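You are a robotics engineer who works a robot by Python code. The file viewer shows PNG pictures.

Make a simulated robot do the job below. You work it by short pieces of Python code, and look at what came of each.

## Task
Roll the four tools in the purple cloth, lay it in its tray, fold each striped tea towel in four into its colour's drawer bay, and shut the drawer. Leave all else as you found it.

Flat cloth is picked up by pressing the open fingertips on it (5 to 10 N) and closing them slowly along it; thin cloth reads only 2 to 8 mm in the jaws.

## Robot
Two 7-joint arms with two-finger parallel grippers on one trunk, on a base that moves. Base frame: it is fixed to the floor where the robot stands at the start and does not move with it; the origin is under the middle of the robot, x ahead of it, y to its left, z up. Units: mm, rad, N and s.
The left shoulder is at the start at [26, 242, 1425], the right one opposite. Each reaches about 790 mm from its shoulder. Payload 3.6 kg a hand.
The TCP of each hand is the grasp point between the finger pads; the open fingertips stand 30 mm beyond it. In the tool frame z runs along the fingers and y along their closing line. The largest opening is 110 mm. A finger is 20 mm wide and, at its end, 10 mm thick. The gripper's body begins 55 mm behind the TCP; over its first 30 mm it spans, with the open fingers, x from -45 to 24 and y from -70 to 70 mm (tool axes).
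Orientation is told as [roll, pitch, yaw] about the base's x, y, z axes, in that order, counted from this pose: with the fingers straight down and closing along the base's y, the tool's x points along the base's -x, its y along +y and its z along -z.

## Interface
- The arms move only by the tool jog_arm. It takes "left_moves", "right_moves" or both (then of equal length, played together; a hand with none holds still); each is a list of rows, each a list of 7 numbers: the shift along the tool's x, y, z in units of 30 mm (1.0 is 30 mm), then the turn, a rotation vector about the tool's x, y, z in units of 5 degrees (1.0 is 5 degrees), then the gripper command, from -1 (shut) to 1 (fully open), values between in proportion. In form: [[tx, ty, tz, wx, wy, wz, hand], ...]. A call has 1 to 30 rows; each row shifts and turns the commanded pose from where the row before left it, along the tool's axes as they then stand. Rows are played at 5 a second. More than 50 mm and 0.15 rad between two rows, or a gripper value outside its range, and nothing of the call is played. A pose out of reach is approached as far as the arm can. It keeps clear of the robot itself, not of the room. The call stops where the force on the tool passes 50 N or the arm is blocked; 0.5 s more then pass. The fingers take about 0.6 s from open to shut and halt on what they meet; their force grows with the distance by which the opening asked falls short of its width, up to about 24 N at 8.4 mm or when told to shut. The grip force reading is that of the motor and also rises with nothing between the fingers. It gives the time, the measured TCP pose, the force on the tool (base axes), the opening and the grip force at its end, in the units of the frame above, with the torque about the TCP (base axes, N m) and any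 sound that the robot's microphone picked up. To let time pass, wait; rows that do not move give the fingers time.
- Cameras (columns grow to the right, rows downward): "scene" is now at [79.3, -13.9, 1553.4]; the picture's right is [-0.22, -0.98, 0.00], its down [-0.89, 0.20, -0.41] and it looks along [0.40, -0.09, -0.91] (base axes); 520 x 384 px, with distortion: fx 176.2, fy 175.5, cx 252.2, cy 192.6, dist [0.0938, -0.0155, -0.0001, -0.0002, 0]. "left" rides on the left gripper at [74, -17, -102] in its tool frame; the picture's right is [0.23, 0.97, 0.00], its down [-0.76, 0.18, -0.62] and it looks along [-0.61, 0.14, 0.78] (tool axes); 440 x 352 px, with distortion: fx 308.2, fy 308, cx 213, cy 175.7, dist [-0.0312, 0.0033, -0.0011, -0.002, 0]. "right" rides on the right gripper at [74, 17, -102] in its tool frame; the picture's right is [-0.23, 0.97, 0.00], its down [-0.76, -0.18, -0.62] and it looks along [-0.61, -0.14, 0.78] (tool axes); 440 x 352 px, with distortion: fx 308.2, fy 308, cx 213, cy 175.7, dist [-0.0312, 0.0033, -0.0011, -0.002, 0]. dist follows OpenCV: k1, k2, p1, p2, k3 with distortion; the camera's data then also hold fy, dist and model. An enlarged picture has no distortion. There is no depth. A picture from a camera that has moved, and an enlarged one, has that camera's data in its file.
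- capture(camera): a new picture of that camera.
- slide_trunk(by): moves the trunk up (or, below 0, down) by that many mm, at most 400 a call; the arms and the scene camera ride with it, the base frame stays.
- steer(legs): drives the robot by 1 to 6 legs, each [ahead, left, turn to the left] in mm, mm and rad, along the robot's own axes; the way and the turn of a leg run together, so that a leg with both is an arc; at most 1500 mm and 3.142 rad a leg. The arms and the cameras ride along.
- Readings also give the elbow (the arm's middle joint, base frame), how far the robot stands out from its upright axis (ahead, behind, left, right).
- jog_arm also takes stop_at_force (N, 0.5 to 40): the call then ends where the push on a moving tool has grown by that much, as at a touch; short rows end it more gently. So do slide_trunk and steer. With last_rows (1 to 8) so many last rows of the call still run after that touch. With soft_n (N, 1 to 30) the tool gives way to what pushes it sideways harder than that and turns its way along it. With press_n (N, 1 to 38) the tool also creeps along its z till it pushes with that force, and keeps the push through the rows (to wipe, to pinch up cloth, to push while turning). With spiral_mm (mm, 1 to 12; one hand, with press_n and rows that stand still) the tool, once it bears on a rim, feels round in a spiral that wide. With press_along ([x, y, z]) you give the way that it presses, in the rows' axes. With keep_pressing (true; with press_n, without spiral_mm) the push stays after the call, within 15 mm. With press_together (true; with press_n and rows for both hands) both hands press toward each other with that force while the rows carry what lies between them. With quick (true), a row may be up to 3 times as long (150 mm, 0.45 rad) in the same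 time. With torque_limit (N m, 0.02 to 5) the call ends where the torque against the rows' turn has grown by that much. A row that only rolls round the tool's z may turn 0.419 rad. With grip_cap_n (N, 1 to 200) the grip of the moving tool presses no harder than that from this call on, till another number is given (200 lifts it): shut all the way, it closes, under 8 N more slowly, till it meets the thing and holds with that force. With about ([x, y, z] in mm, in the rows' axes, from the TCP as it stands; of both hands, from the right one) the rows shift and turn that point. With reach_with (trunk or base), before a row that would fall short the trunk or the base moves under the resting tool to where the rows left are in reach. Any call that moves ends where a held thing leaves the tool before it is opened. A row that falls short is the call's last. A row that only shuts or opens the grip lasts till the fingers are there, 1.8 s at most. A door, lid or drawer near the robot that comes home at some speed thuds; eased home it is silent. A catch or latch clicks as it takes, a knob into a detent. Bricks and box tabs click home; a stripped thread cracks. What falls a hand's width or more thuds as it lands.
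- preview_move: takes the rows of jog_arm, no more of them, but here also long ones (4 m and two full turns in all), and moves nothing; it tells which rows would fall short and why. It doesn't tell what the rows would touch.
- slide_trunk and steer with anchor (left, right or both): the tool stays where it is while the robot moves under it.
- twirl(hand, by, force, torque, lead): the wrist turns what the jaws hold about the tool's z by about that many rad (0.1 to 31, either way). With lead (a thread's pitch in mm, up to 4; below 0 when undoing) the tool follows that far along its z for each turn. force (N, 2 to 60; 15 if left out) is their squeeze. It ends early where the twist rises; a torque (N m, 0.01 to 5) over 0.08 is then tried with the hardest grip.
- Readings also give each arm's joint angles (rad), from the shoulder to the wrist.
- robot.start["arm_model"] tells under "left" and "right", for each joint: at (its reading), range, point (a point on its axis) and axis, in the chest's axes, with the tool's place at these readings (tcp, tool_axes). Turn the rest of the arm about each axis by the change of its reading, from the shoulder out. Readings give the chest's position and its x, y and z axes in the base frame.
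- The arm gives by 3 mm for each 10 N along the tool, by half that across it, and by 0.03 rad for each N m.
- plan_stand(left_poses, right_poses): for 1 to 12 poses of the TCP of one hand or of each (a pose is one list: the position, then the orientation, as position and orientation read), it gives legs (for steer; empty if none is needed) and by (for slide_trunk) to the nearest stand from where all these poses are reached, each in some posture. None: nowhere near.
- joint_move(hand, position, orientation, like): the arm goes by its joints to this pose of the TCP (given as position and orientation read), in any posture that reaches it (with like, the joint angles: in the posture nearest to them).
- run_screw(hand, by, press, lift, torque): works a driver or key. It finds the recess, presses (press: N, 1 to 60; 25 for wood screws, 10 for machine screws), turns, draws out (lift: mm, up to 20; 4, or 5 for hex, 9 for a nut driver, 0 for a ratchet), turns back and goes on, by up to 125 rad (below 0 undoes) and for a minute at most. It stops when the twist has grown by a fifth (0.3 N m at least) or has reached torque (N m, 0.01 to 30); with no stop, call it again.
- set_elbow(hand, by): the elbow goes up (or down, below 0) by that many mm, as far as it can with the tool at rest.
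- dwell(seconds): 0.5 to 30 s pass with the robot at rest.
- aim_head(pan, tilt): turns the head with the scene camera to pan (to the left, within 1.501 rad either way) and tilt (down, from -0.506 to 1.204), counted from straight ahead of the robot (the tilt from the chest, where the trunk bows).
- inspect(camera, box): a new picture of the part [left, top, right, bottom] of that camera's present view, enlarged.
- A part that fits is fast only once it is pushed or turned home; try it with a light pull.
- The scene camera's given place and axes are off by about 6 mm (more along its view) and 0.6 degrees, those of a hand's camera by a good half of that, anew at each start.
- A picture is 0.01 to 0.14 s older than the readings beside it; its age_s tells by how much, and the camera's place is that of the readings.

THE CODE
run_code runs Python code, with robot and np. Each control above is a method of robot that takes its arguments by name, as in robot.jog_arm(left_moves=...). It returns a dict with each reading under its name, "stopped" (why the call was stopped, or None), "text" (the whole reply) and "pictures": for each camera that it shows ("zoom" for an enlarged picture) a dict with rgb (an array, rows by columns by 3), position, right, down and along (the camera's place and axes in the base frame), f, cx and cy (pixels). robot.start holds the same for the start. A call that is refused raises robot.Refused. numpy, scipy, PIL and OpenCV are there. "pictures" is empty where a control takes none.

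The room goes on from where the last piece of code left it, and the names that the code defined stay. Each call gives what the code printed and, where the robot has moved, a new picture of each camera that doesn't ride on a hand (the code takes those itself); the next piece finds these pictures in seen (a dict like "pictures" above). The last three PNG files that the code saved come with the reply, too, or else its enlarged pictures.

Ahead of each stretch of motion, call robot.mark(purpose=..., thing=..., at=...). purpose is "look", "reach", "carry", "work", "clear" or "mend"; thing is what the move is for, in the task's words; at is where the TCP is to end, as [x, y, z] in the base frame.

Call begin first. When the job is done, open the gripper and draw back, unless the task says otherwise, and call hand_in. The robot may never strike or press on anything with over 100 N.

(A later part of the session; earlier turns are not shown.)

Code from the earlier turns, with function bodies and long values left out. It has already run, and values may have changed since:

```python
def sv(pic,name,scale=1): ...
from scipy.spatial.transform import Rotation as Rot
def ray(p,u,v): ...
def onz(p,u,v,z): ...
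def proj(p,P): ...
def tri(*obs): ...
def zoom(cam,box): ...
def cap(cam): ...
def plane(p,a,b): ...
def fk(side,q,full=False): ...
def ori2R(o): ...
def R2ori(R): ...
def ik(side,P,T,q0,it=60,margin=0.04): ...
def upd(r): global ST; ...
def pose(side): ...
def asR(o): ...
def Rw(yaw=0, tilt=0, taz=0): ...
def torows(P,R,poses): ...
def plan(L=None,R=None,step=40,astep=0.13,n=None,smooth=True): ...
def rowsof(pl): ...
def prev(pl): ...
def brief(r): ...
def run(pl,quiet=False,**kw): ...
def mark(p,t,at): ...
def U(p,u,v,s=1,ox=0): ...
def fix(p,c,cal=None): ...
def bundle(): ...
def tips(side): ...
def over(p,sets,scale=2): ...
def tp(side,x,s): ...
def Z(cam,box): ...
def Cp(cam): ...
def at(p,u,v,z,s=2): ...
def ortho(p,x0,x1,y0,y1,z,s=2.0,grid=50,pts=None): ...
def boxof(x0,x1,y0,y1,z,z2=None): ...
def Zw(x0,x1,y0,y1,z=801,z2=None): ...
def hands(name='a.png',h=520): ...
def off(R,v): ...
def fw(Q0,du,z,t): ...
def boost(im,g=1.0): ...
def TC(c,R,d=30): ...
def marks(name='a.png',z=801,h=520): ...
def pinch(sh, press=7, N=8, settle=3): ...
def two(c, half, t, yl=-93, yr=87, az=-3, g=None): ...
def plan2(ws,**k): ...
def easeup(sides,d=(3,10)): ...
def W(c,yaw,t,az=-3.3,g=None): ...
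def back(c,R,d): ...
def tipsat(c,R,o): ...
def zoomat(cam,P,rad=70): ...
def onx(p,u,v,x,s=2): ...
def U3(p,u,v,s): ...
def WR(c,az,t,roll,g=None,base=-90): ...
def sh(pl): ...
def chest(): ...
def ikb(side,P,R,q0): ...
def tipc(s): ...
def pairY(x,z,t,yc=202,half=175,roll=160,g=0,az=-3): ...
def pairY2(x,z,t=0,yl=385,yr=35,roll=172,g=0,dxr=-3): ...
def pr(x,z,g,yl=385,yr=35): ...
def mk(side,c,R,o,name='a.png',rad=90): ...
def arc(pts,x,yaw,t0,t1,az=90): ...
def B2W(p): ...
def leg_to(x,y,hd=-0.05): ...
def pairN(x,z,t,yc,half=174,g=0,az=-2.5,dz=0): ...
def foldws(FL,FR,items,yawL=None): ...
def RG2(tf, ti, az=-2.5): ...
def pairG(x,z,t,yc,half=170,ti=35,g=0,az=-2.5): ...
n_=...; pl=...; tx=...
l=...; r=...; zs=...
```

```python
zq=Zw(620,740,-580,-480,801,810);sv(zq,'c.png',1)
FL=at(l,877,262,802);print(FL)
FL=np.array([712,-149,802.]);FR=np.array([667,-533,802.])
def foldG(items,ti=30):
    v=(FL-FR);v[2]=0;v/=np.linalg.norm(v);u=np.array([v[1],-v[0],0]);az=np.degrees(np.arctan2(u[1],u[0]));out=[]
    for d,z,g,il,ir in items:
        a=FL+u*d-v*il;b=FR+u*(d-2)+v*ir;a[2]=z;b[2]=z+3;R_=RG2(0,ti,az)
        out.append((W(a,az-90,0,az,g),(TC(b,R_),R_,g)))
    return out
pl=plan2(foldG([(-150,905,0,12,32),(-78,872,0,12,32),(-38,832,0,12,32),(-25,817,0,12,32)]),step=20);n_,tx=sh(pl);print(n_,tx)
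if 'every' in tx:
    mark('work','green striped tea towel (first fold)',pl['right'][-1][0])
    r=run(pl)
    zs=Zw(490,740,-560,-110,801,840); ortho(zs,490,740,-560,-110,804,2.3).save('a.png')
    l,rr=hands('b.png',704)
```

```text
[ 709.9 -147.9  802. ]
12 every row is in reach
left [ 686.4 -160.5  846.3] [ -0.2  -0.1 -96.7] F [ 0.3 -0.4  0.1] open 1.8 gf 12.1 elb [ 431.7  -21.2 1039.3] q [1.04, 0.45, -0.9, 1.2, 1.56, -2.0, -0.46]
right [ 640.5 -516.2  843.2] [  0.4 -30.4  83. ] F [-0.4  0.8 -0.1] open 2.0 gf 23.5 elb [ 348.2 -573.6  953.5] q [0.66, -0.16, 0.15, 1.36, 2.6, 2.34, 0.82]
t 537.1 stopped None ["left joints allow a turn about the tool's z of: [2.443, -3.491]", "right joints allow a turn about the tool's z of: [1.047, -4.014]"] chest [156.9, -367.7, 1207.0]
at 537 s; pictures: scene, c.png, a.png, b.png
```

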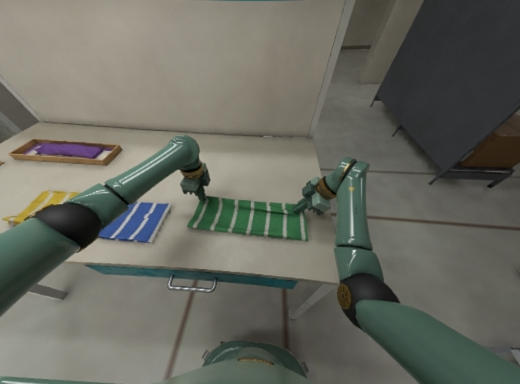

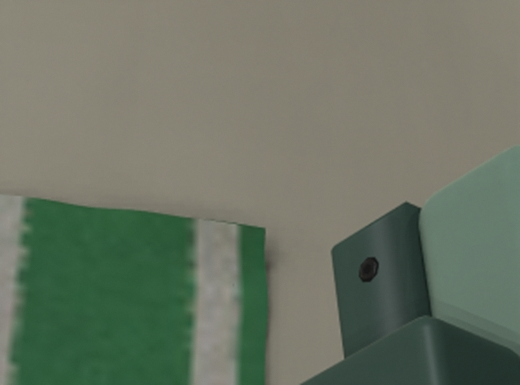

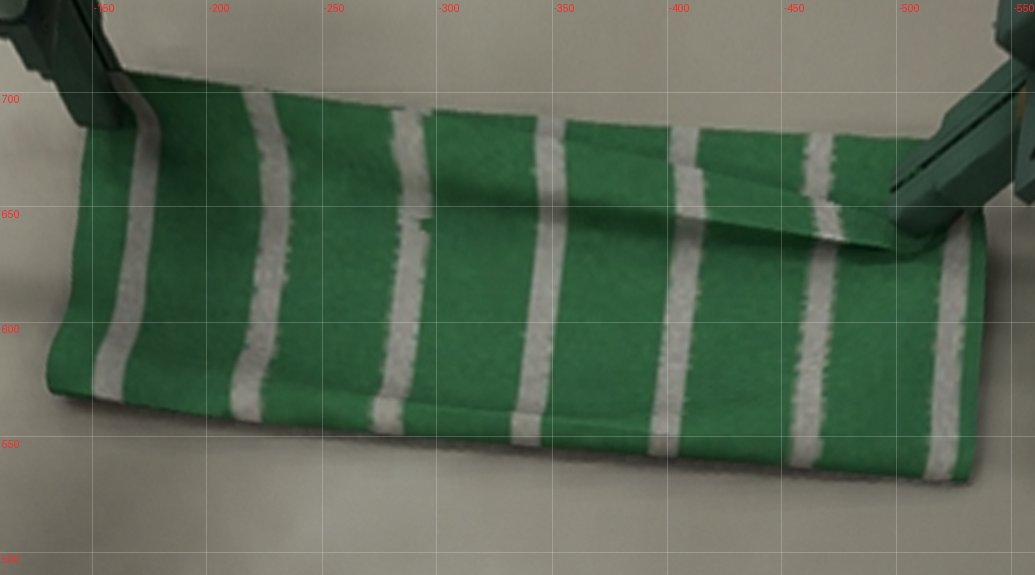

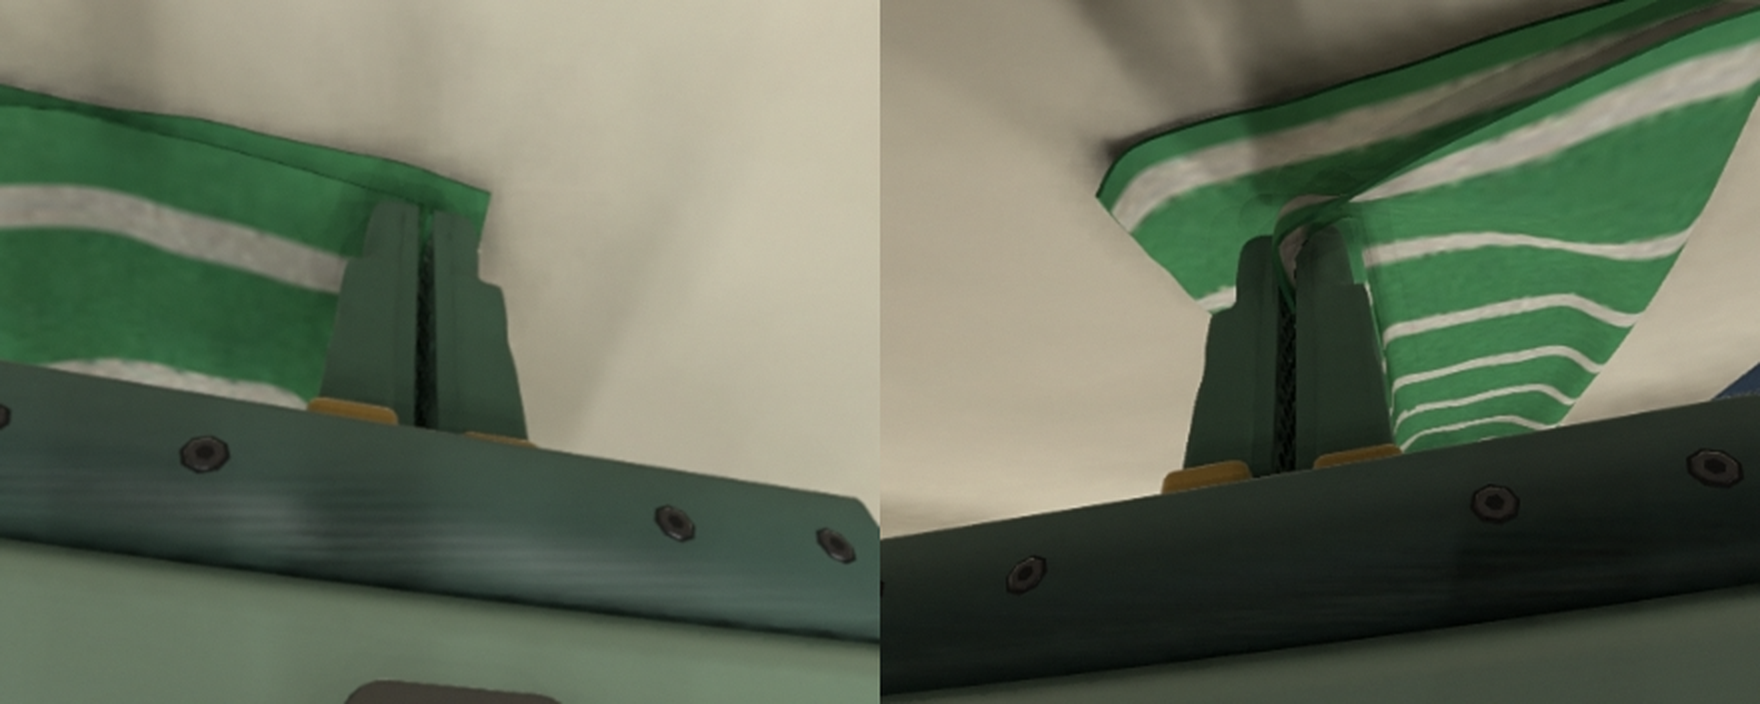

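```python
def foldG2(items,ti=30):
    v=(FL-FR);v[2]=0;v/=np.linalg.norm(v);u=np.array([v[1],-v[0],0]);az=np.degrees(np.arctan2(u[1],u[0]));out=[]
    for dl,dr,zl_,zr_,g,il,ir in items:
        a=FL+u*dl-v*il;b=FR+u*dr+v*ir;a[2]=zl_;b[2]=zr_;R_=RG2(0,ti,az)
        out.append((W(a,az-90,0,az,g),(TC(b,R_),R_,g)))
    return out
pl=plan2(foldG2([(-23,-17,812,818,0,11,31),(-19,-12,811,816,6,11,30),(-7,0,811,814,9,11,25),(12,26,812,814,10,10,12),(20,34,838,842,14,10,8)]),step=[8,4,6,8,24],smooth=False);n_,tx=sh(pl);print(n_,tx)
if 'every' in tx:
    mark('clear','green striped tea towel (first fold)',pl['right'][-1][0])
    r=run(pl)
    zs=Zw(490,740,-560,-110,801,840); ortho(zs,490,740,-560,-110,804,2.3).save('a.png')
    l,rr=hands('b.png',704)
```

```text
13 every row is in reach
left [ 730.6 -160.6  868.9] [ -0.1   0.3 -96.6] F [-0.1  0.2 -0.4] open 14.6 gf 0.1 elb [ 460.1  -59.8 1067.7] q [1.17, 0.33, -0.89, 0.92, 1.52, -1.97, -0.6]
right [ 699.9 -541.8  868.8] [  0.1 -29.7  83.4] F [-0.8 -0.2  0.2] open 13.8 gf 0.0 elb [ 407.4 -582.  1003.8] q [0.92, -0.15, 0.29, 1.03, 2.55, 2.25, 0.77]
t 540.5 stopped None ["left joints allow a turn about the tool's z of: [2.269, -3.665]", "right joints allow a turn about the tool's z of: [2.443, -3.84]"] chest [157.1, -367.7, 1206.8]
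at 541 s; pictures: scene, a.png, b.png
```

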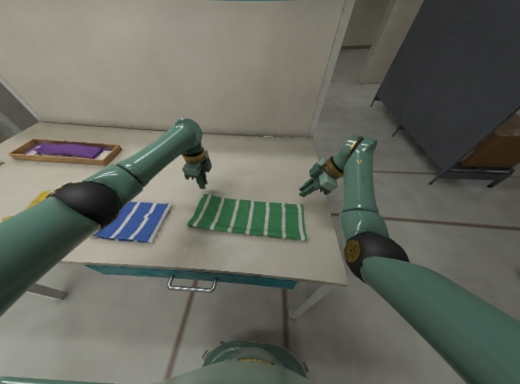

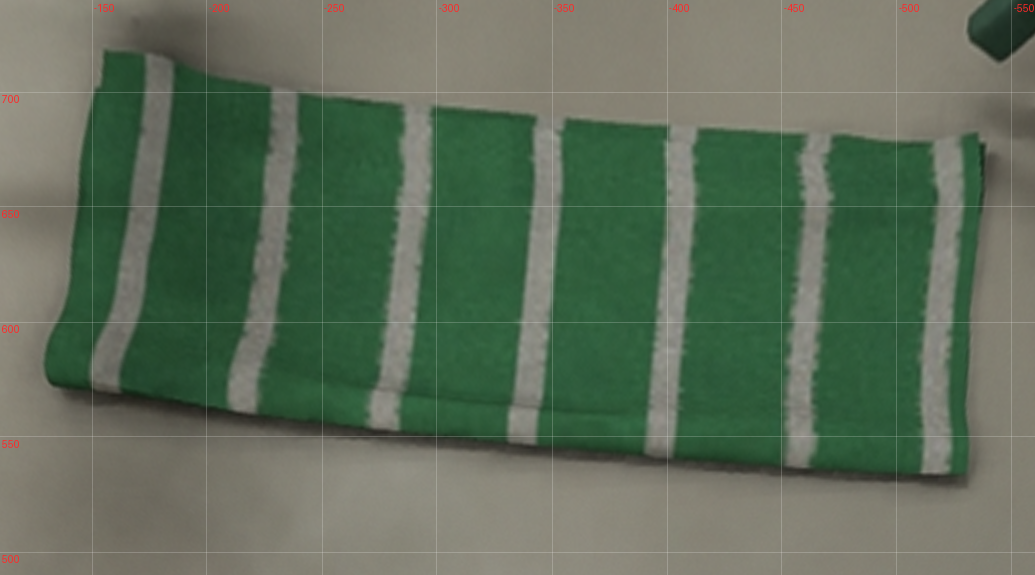

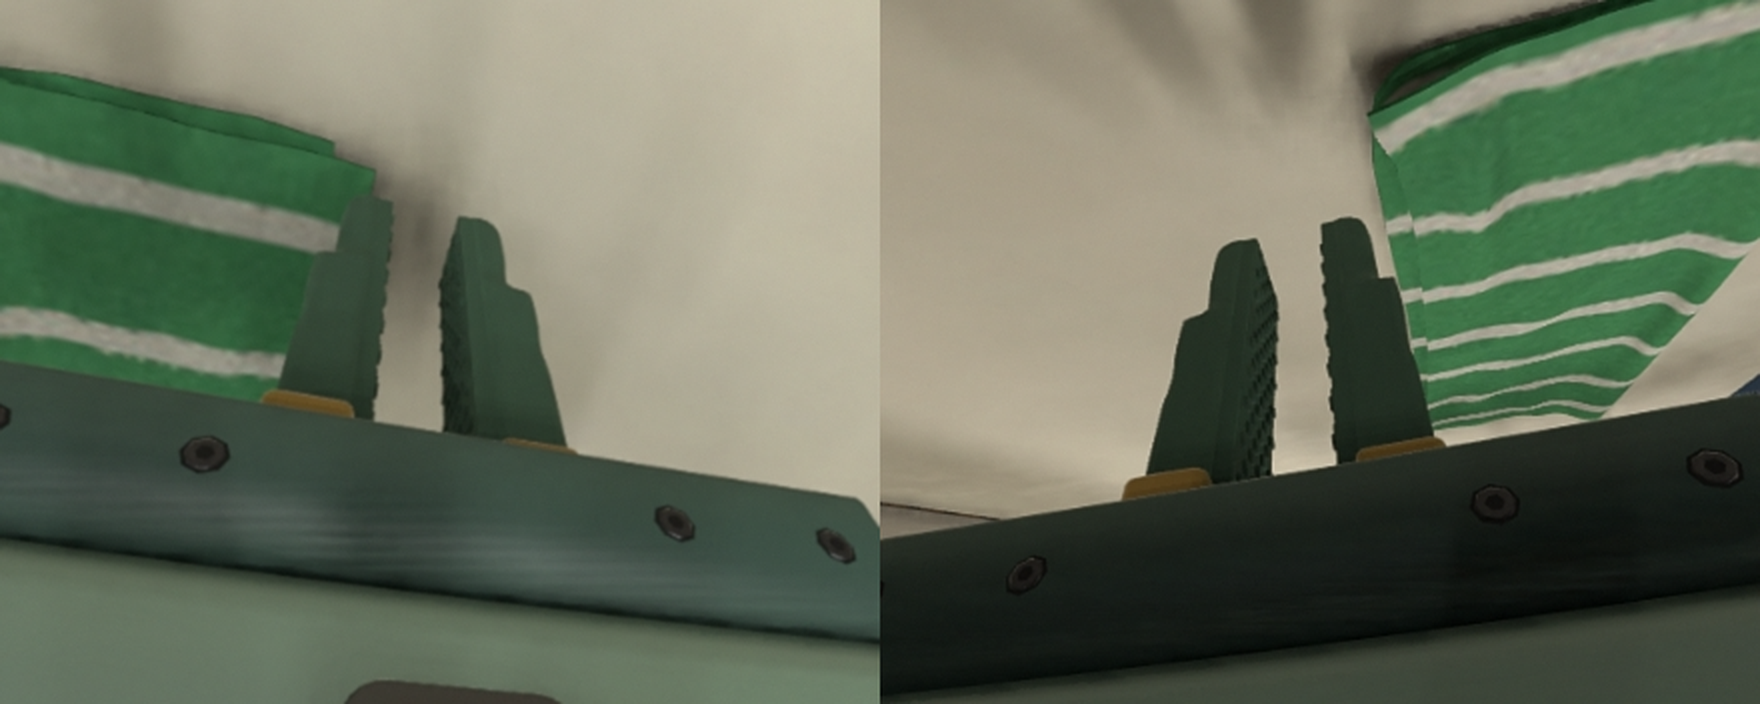

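```python
zr=Z('right',[215,0,315,80]);sv(zr,'a.png',2)
Rp=Rw(-183.5,5,86.5);cP=np.array([604,-520.,802.5])
Lw=[W((700,-300,880),-135,2,87,26),W((625,-485,860),-175,4,87,34),(TC(cP+[0,0,28],Rp),Rp,36)]
Rw_=[W((690,-650,890),85,22,60,24),W((640,-760,930),87,16,30,32),W((630,-780,935),87,14,20,34)]
pl=plan(L=Lw,R=Rw_,step=38,astep=0.145);print(sh(pl))
print(sh(plan(L=Lw+[(TC(cP,Rp),Rp,36),W((612,-400,880),-185,0,87),W((640,-170,825),-189,0,87)],R=Rw_+[Rw_[-1]]*3,step=45,astep=0.145)))
```

```text
(13, 'left hand would fall short: row 13 (row 13: joint 2 at its end; short by 23.0 mm and 0.07 rad; the last pose is in reach with the trunk moved by -100.0 mm)')
(23, 'left hand would fall short: row 12 (row 12: joint 2 at its end; short by 22.0 mm and 0.07 rad; other posture ok)')
at 541 s; pictures: scene, a.png
```

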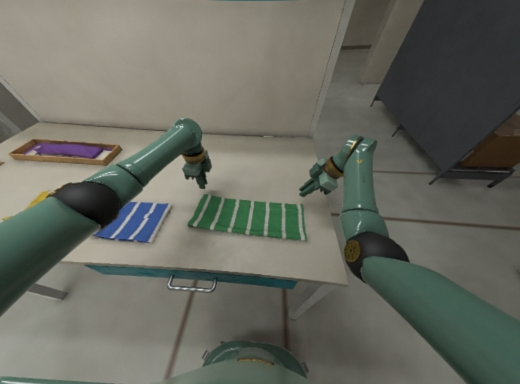

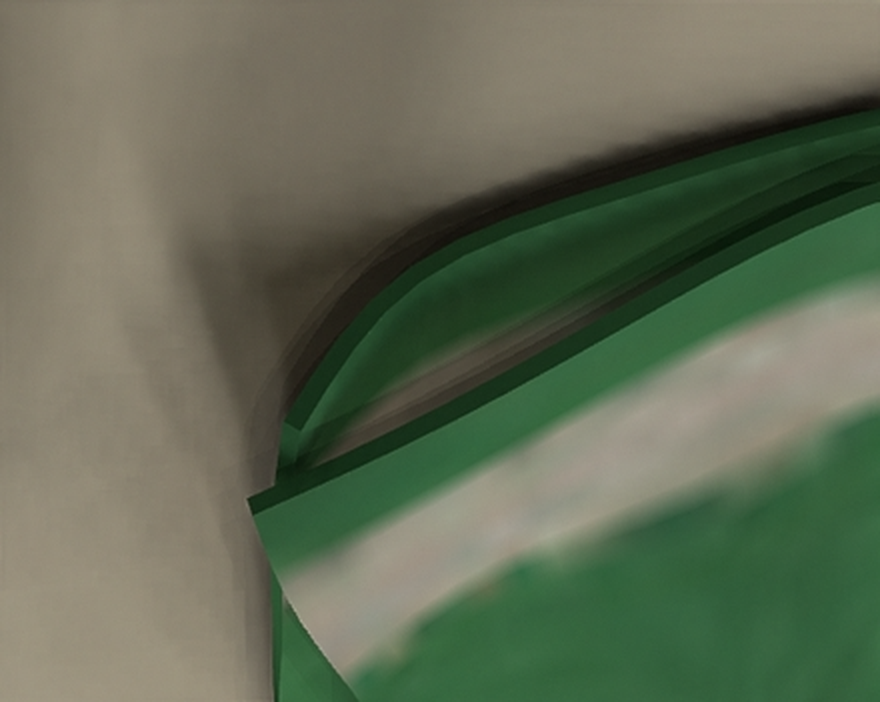

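```python
Rp=Rw(176.5,5,86.5);cP=np.array([604,-520.,802.5])
pl=plan(L=[W((690,-110,880),-95,6,0,24),W((610,-30,915),-93,12,0,34)],R=[W((660,-525,855),125,16,86,26),(TC(cP+[0,0,28],Rp),Rp,36)],step=35,astep=0.145)
n_,tx=sh(pl);print(n_,tx)
if 'every' in tx:
    mark('reach','green striped tea towel (end of the strip)',TC(cP,Rp))
    r=run(pl)
    h=mk('right',cP,Rp,36)
```

```text
13 every row is in reach
left [603.8 -28.3 944.1] [ 12.2   0.8 -93.2] F [ 0.1 -0.8 -0.2] open 34.3 gf 0.1 elb [ 323.1  129.9 1083.5] q [0.81, 1.04, -0.68, 1.9, 1.71, -1.94, -0.34]
right [ 603.4 -521.7  859.8] [ -5.2   0.1 176.4] F [0.4 0.7 0.7] open 36.4 gf 0.1 elb [ 355.1 -652.4  956.7] q [0.69, 0.15, -0.47, 1.56, 2.62, 2.53, -0.45]
t 543.7 stopped None ["left joints allow a turn about the tool's z of: [2.618, -3.316]", "right joints allow a turn about the tool's z of: [2.443, -2.618]"] chest [156.0, -368.2, 1206.5]
at 544 s; pictures: scene, a.png
```

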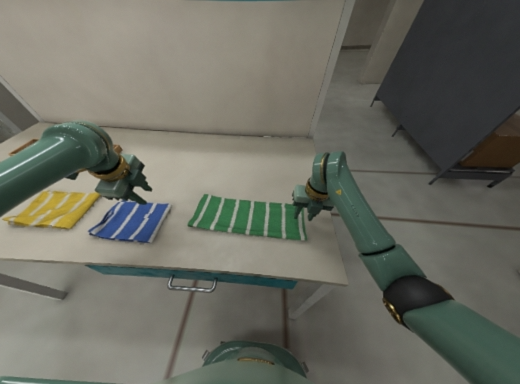

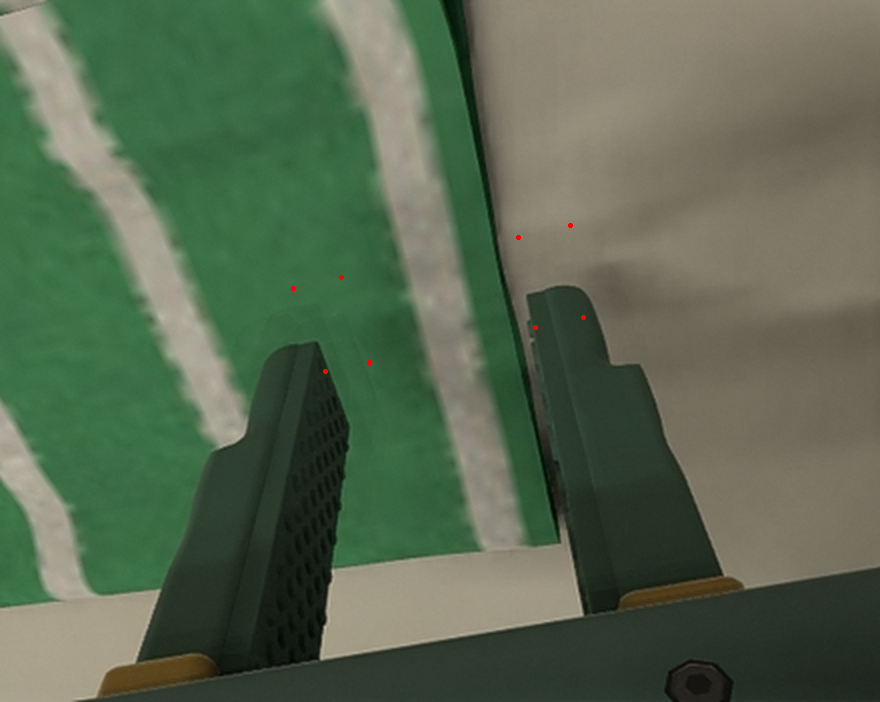

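```python
r=run(plan(R=[(TC(cP+[0,-1,2],Rp),Rp,36)],step=13),quiet=True)
mark('work','green striped tea towel (pinch both layers)',TC(cP+[0,16,0],Rp))
r=pinch({'right':-16},press=6.5)
r=easeup(['right'],(3,18))
h=zoomat('right',tipc('right'),90);sv(h,'a.png',2)
zs=Zw(510,700,-570,-410,801,840);sv(zs,'b.png',2)
```

```text
left [602.5 -28.4 943.4] [ 12.2   0.8 -93.2] F [-0.7  0.   0.6] open 34.3 gf 0.1 elb [ 326.3  127.9 1084.2] q [0.81, 1.04, -0.68, 1.9, 1.71, -1.95, -0.33]
right [ 605.  -509.6  833.3] [ -4.8   0.  176.5] F [-0.5 -1.8  6.9] open 8.0 gf 11.1 elb [ 340.1 -617.9  941.7] q [0.64, 0.05, -0.4, 1.48, 2.52, 2.44, -0.47]
t 547.3 stopped None ["right joints allow a turn about the tool's z of: [1.571, -2.793]"] chest [156.0, -367.4, 1206.9]
left [602.8 -28.4 943.5] [ 12.2   0.8 -93.2] F [-0.4 -0.2  0.3] open 34.3 gf 0.1 elb [ 326.3  127.9 1084.2] q [0.81, 1.04, -0.68, 1.9, 1.71, -1.95, -0.33]
right [ 605.3 -508.7  849.6] [ -4.7   0.  176.5] F [ 0.1 -0.5  0.1] open 2.5 gf 24.2 elb [ 347.6 -630.2  949.6] q [0.67, 0.07, -0.43, 1.52, 2.52, 2.52, -0.49]
t 549.2 stopped None ["right joints allow a turn about the tool's z of: [1.745, -2.793]"] chest [156.1, -367.0, 1206.4]
at 549 s; pictures: scene, a.png, b.png
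```

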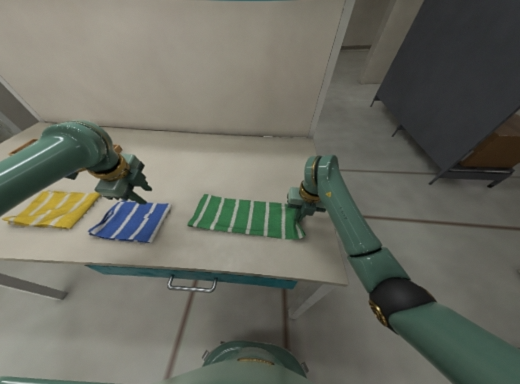

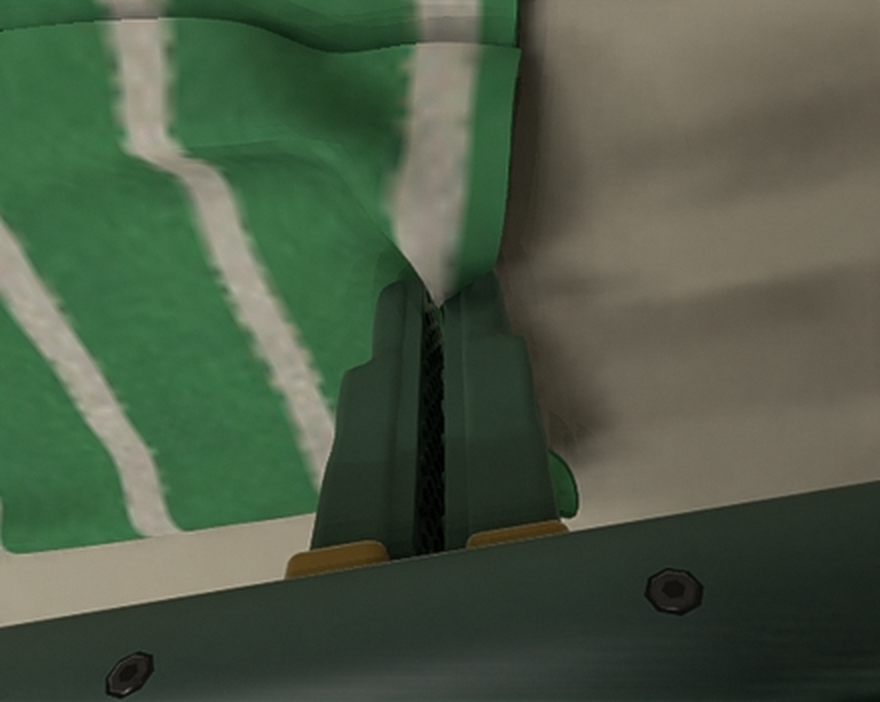

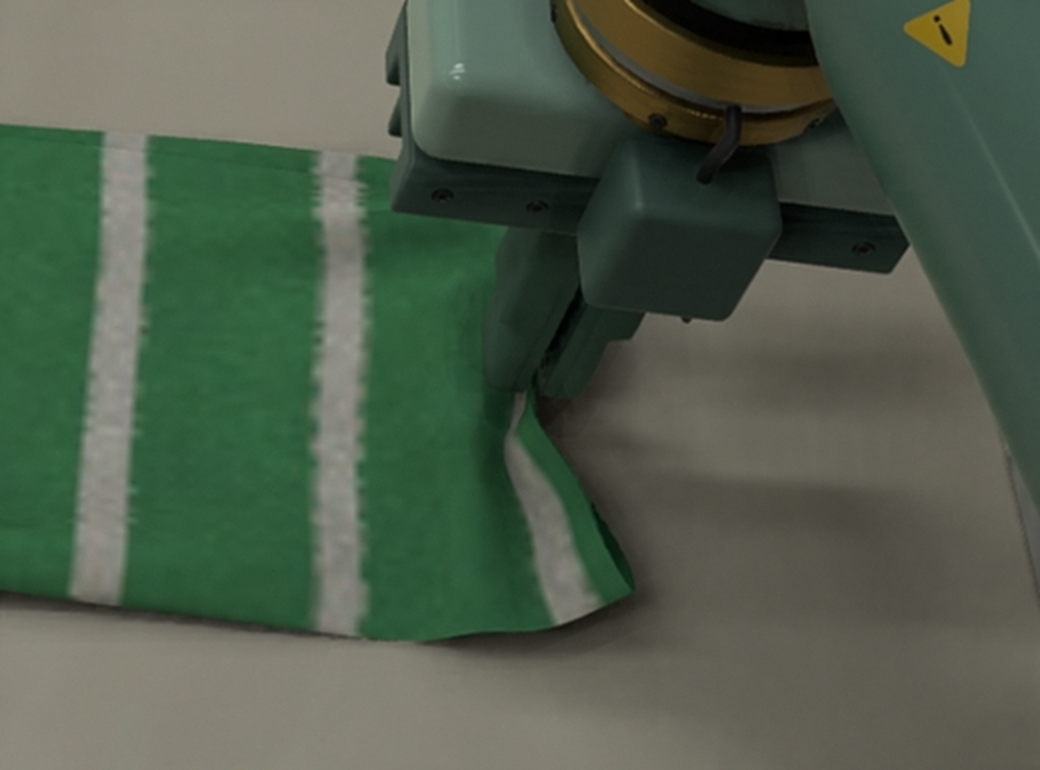

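```python
mark('work','green striped tea towel (second fold)',(640,-170,855))
r=run(plan(R=[W((607,-470,858),176,4,86,0),W((611,-420,876),175,2,85,0)],step=22),quiet=True);print(r['right_opening'])
h=Cp('right');sv(h,'a.png',2)
zs=Zw(510,700,-570,-330,801,870);sv(zs,'b.png',2)
```

```text
2.5
at 551 s; pictures: scene, a.png, b.png
```

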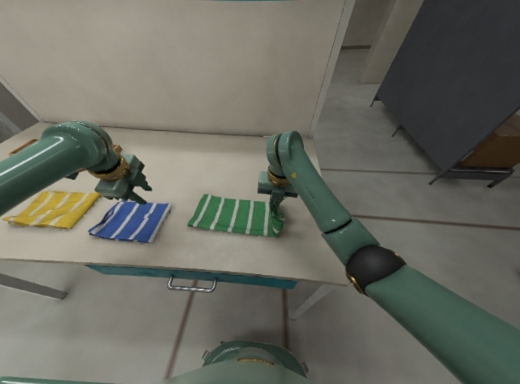

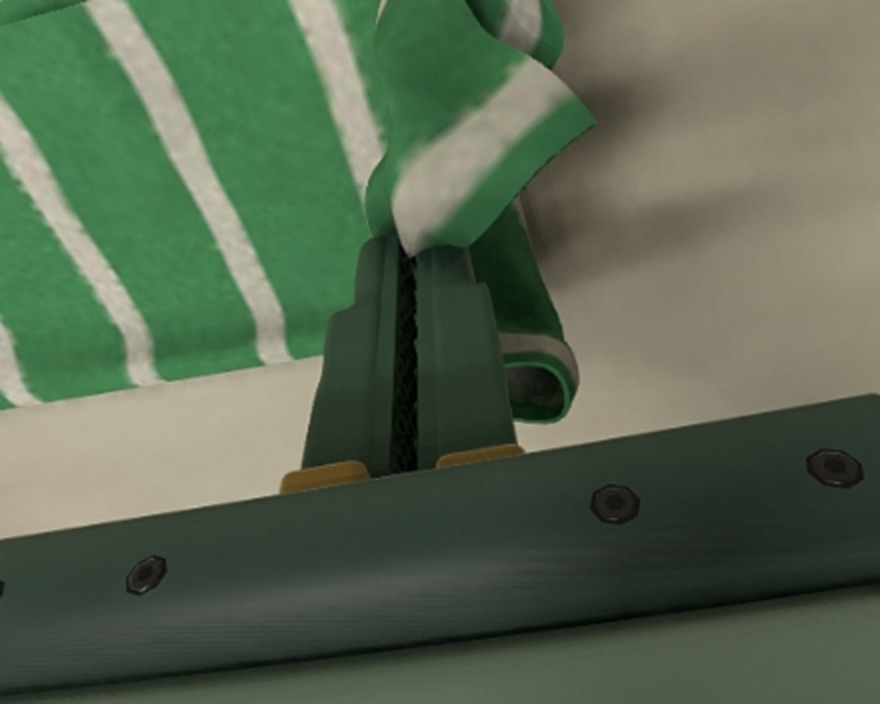

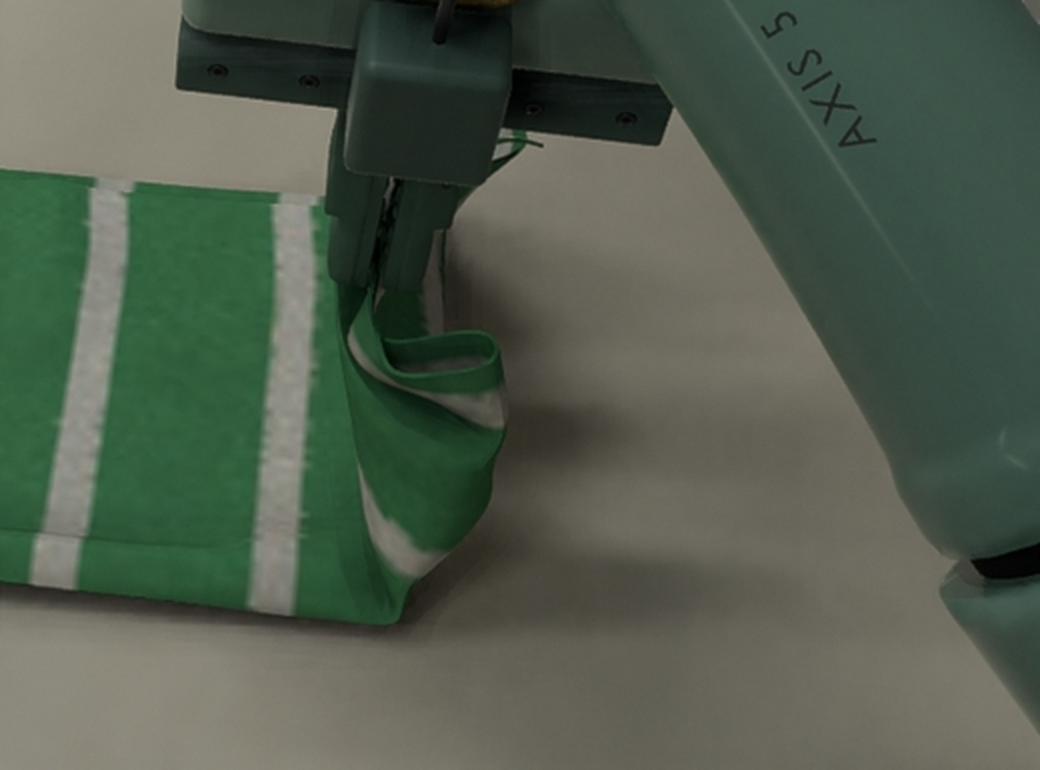

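```python
r=upd(robot.steer(legs=[[8,175,0]]));print(r['robot x, y, heading'],tipc('right'),r['stopped'])
pl=plan(R=[W((635,-205,860),173,0,83,0),W((638,-180,838),172,0,82,0)],step=18);n_,tx=sh(pl);print(tx)
if 'every' in tx: r=run(pl)
h=Cp('right');sv(h,'a.png',2)
zs=Zw(530,740,-370,-110,801,860);sv(zs,'b.png',2)
```

```text
[126.7, -192.6, -0.044] [ 627.7 -252.4  874. ] None
every row is in reach
left [623.3 141.4 942.6] [ 12.2   0.7 -93.3] F [-0.1 -0.6 -0.4] open 34.3 gf 0.2 elb [ 339.2  297.  1086.4] q [0.81, 1.04, -0.68, 1.9, 1.71, -1.95, -0.33]
right [ 636.6 -178.3  866. ] [  0.1   0.2 172.1] F [-0.3 -0.9  0. ] open 2.5 gf 24.4 elb [ 395.6 -327.2 1003. ] q [0.84, -0.35, -0.48, 1.08, 2.33, 2.36, -0.19]
t 554.8 stopped None ["right joints allow a turn about the tool's z of: [0.175, -3.142]"] chest [172.6, -195.5, 1206.8]
at 555 s; pictures: scene, a.png, b.png
```

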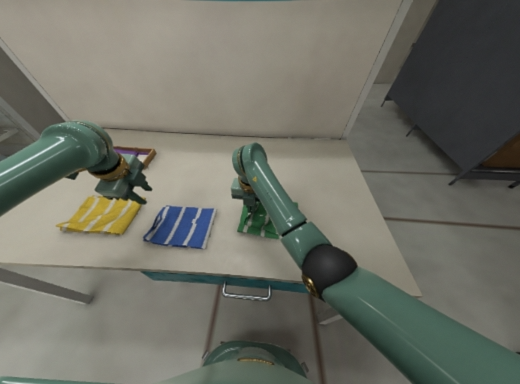

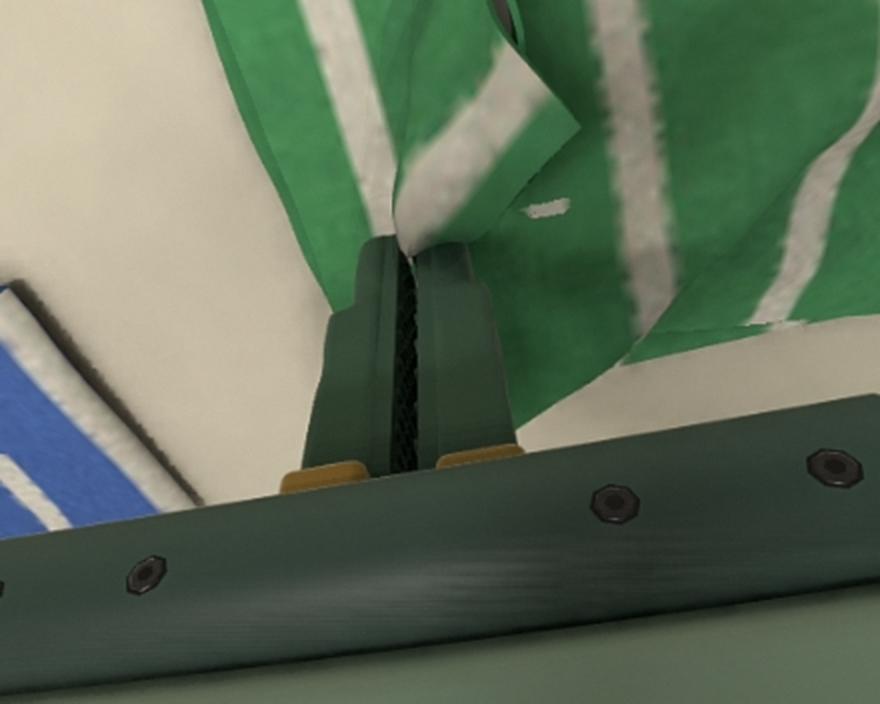

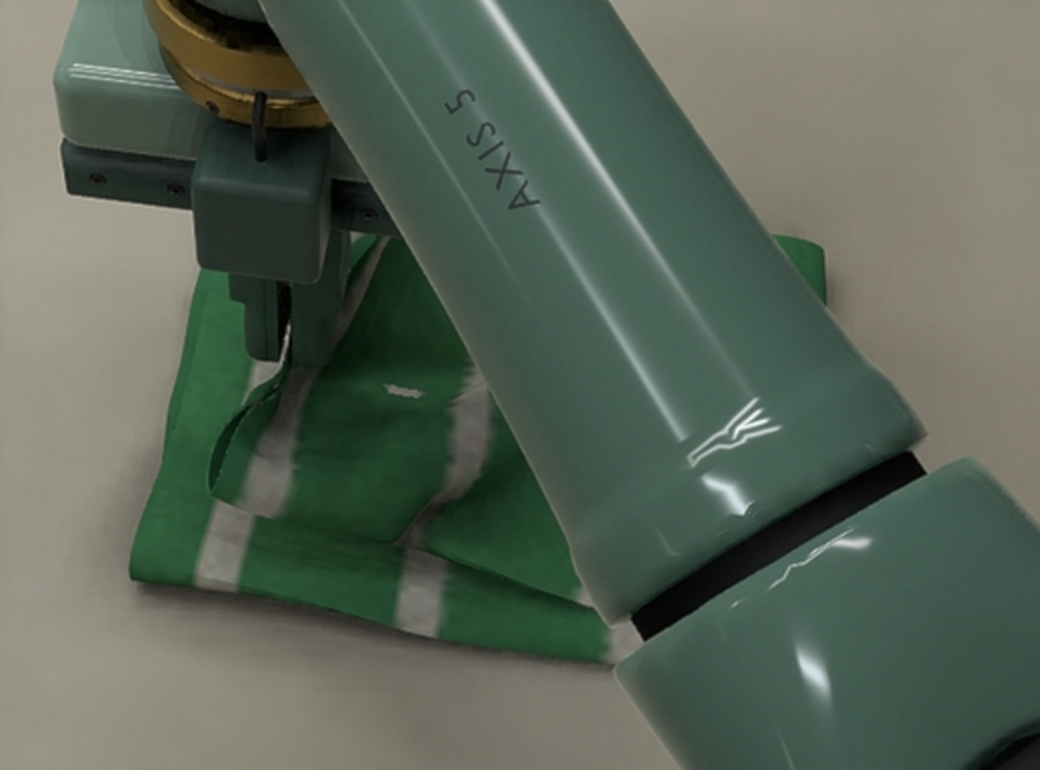

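```python
ws=[W((638,-173,827),182,0,82,0),W((639,-169,825),186,0,82,7),W((642,-157,821),186,0,82,11),W((648,-127,818),186,0,82,12),W((648,-118,852),180,0,82,12)]
pl=plan(R=ws,step=[8,4,6,8,24],smooth=False);n_,tx=sh(pl);print(tx)
if 'every' in tx:
    mark('clear','green striped tea towel (second fold)',pl['right'][-1][0])
    r=run(pl)
h=Cp('right');sv(h,'a.png',2)
zs=Zw(530,740,-370,-110,801,860);sv(zs,'b.png',2)
```

```text
every row is in reach
left [623.3 141.5 942.6] [ 12.2   0.7 -93.3] F [0.2 0.1 1. ] open 34.3 gf 0.0 elb [ 339.2  297.  1086.4] q [0.81, 1.04, -0.68, 1.9, 1.71, -1.95, -0.33]
right [ 649.9 -119.3  886.3] [  0.1  -0.3 179.9] F [ 0.4 -1.2  0.4] open 11.8 gf 0.0 elb [ 428.5 -306.1 1067.1] q [1.1, -0.42, -0.71, 0.73, 2.79, 2.11, 0.01]
t 558.1 stopped None ["right joints allow a turn about the tool's z of: [2.967, -2.967]"] chest [172.6, -195.4, 1206.7]
at 558 s; pictures: scene, a.png, b.png
```

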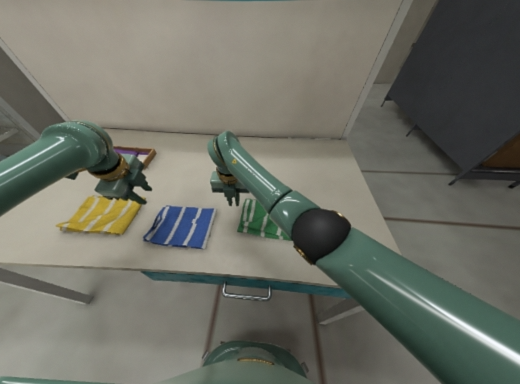

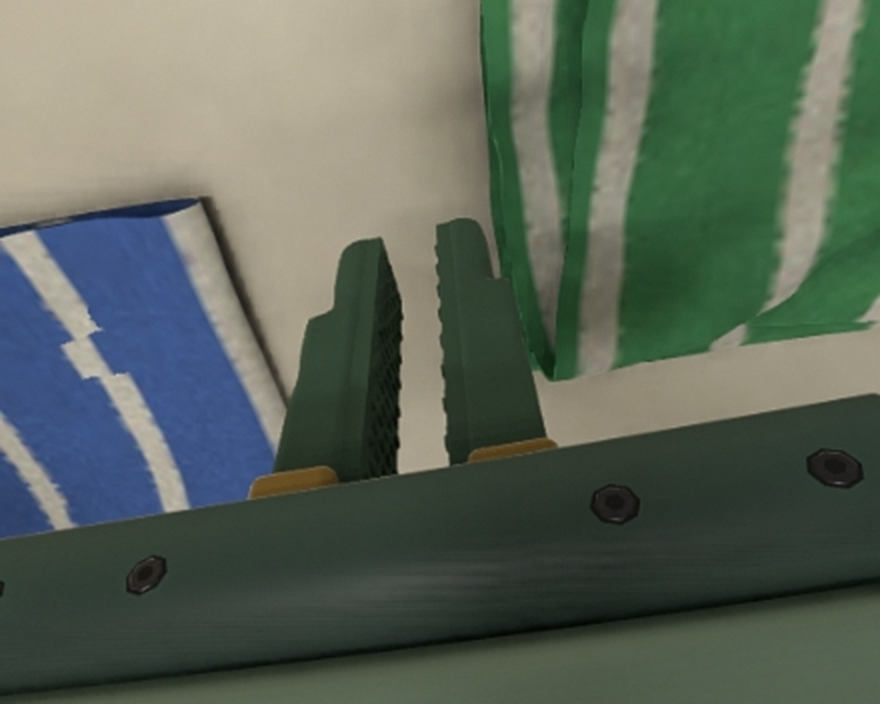

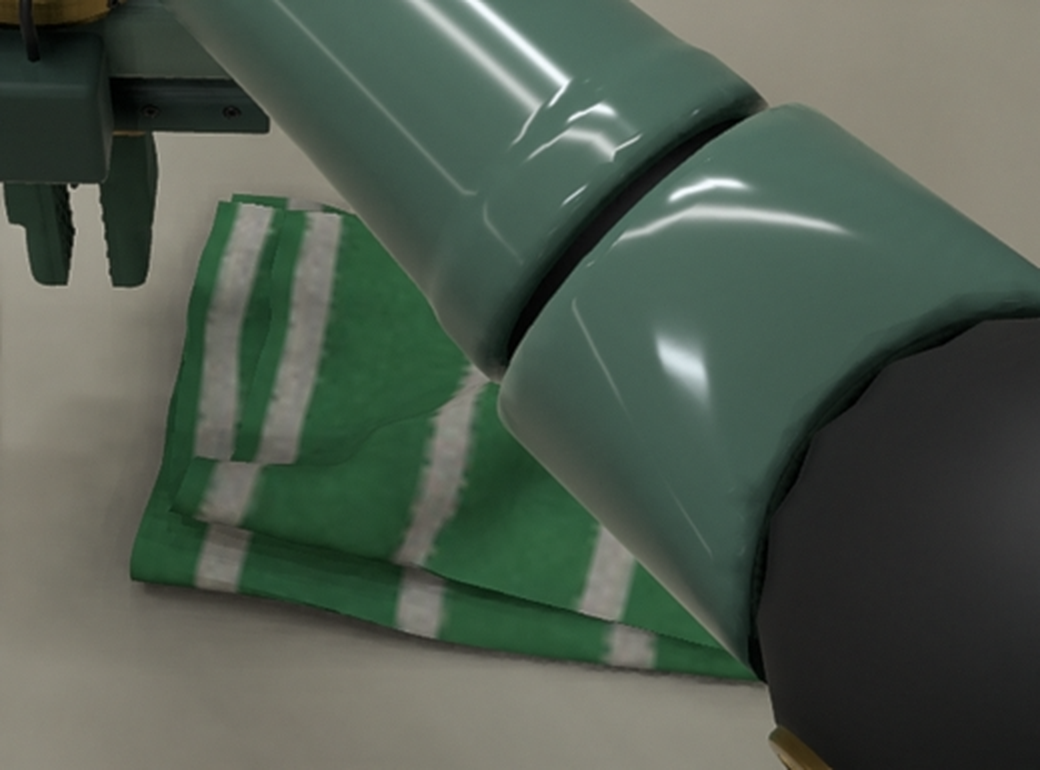

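```python
pl=plan(R=[W((630,-290,905),135,12,0,24),W(B2W((480,-260,905)),87,35,-3,36)],step=35,astep=0.145)
n_,tx=sh(pl);print(n_,tx)
if 'every' in tx:
    mark('reach','drawer handle',(385,-172,730))
    r=run(pl)
    zg4=Zw(520,740,-370,-110,801,840);sv(zg4,'a.png',2);ortho(zg4,520,740,-370,-110,810,3).save('b.png')
    rr=Cp('right');sv(rr,'c.png',2)
```

```text
13 every row is in reach
left [623.2 141.4 942.7] [ 12.2   0.7 -93.3] F [-0.1  0.1  0.2] open 34.3 gf 0.1 elb [ 339.2  297.  1086.4] q [0.81, 1.04, -0.68, 1.9, 1.71, -1.95, -0.33]
right [ 576.1 -472.3  926.7] [-34.8   0.   87. ] F [ 0.4  0.4 -0.3] open 36.3 gf 0.1 elb [ 241.4 -464.6  897.1] q [0.24, 0.08, 0.02, 2.25, 2.45, 2.18, 0.84]
t 561.2 stopped None ["right joints allow a turn about the tool's z of: [0.524, -4.538]"] chest [172.6, -195.6, 1206.7]
at 561 s; pictures: scene, a.png, b.png, c.png
```

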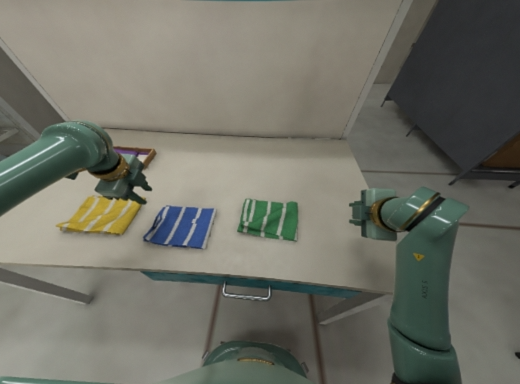

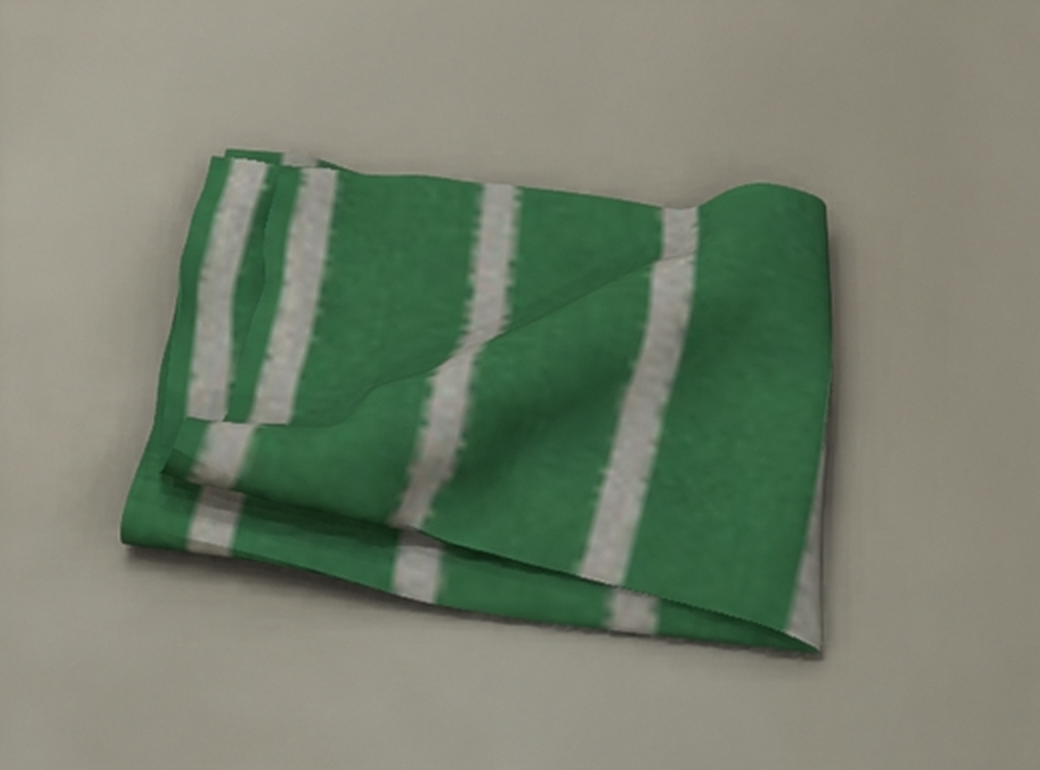

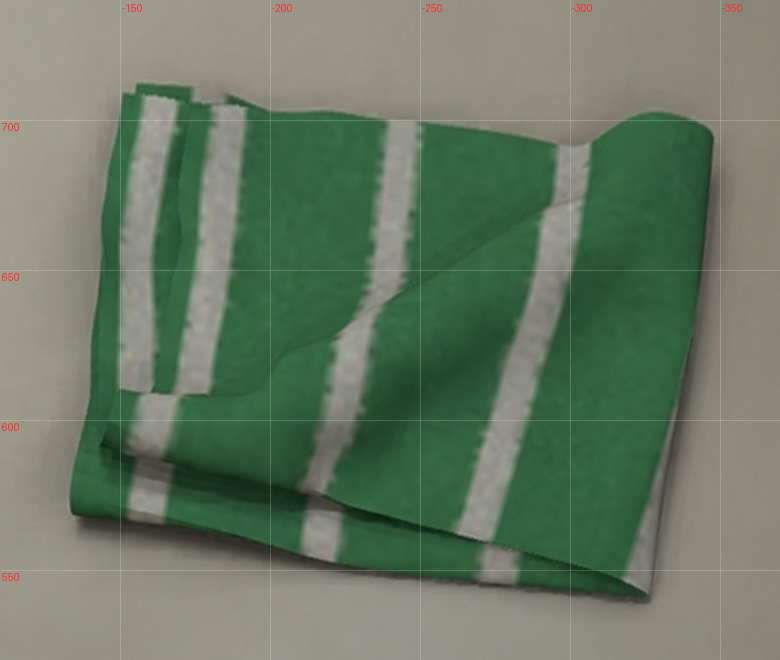

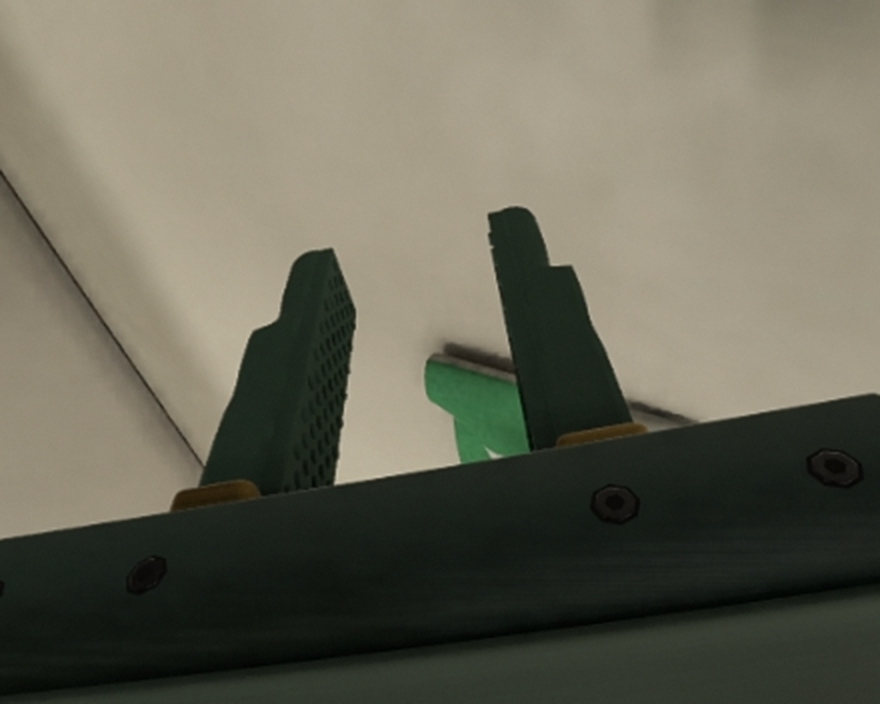

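```python
zh1=Zw(370,460,-270,-80,718,720)
r=upd(robot.steer(legs=[leg_to(-10,75,-0.054)]));print(r['robot x, y, heading'],r['stopped'],tipc('right'))
zh2=Zw(370,460,-270,-80,718,720);sv(zh1,'a.png',2);sv(zh2,'b.png',2)
rr=Cp('right');sv(rr,'c.png',2)
```

```text
[-9.7, 71.7, -0.059] None [ 456.1 -215.1  901.1]
at 564 s; pictures: scene, a.png, b.png, c.png
```

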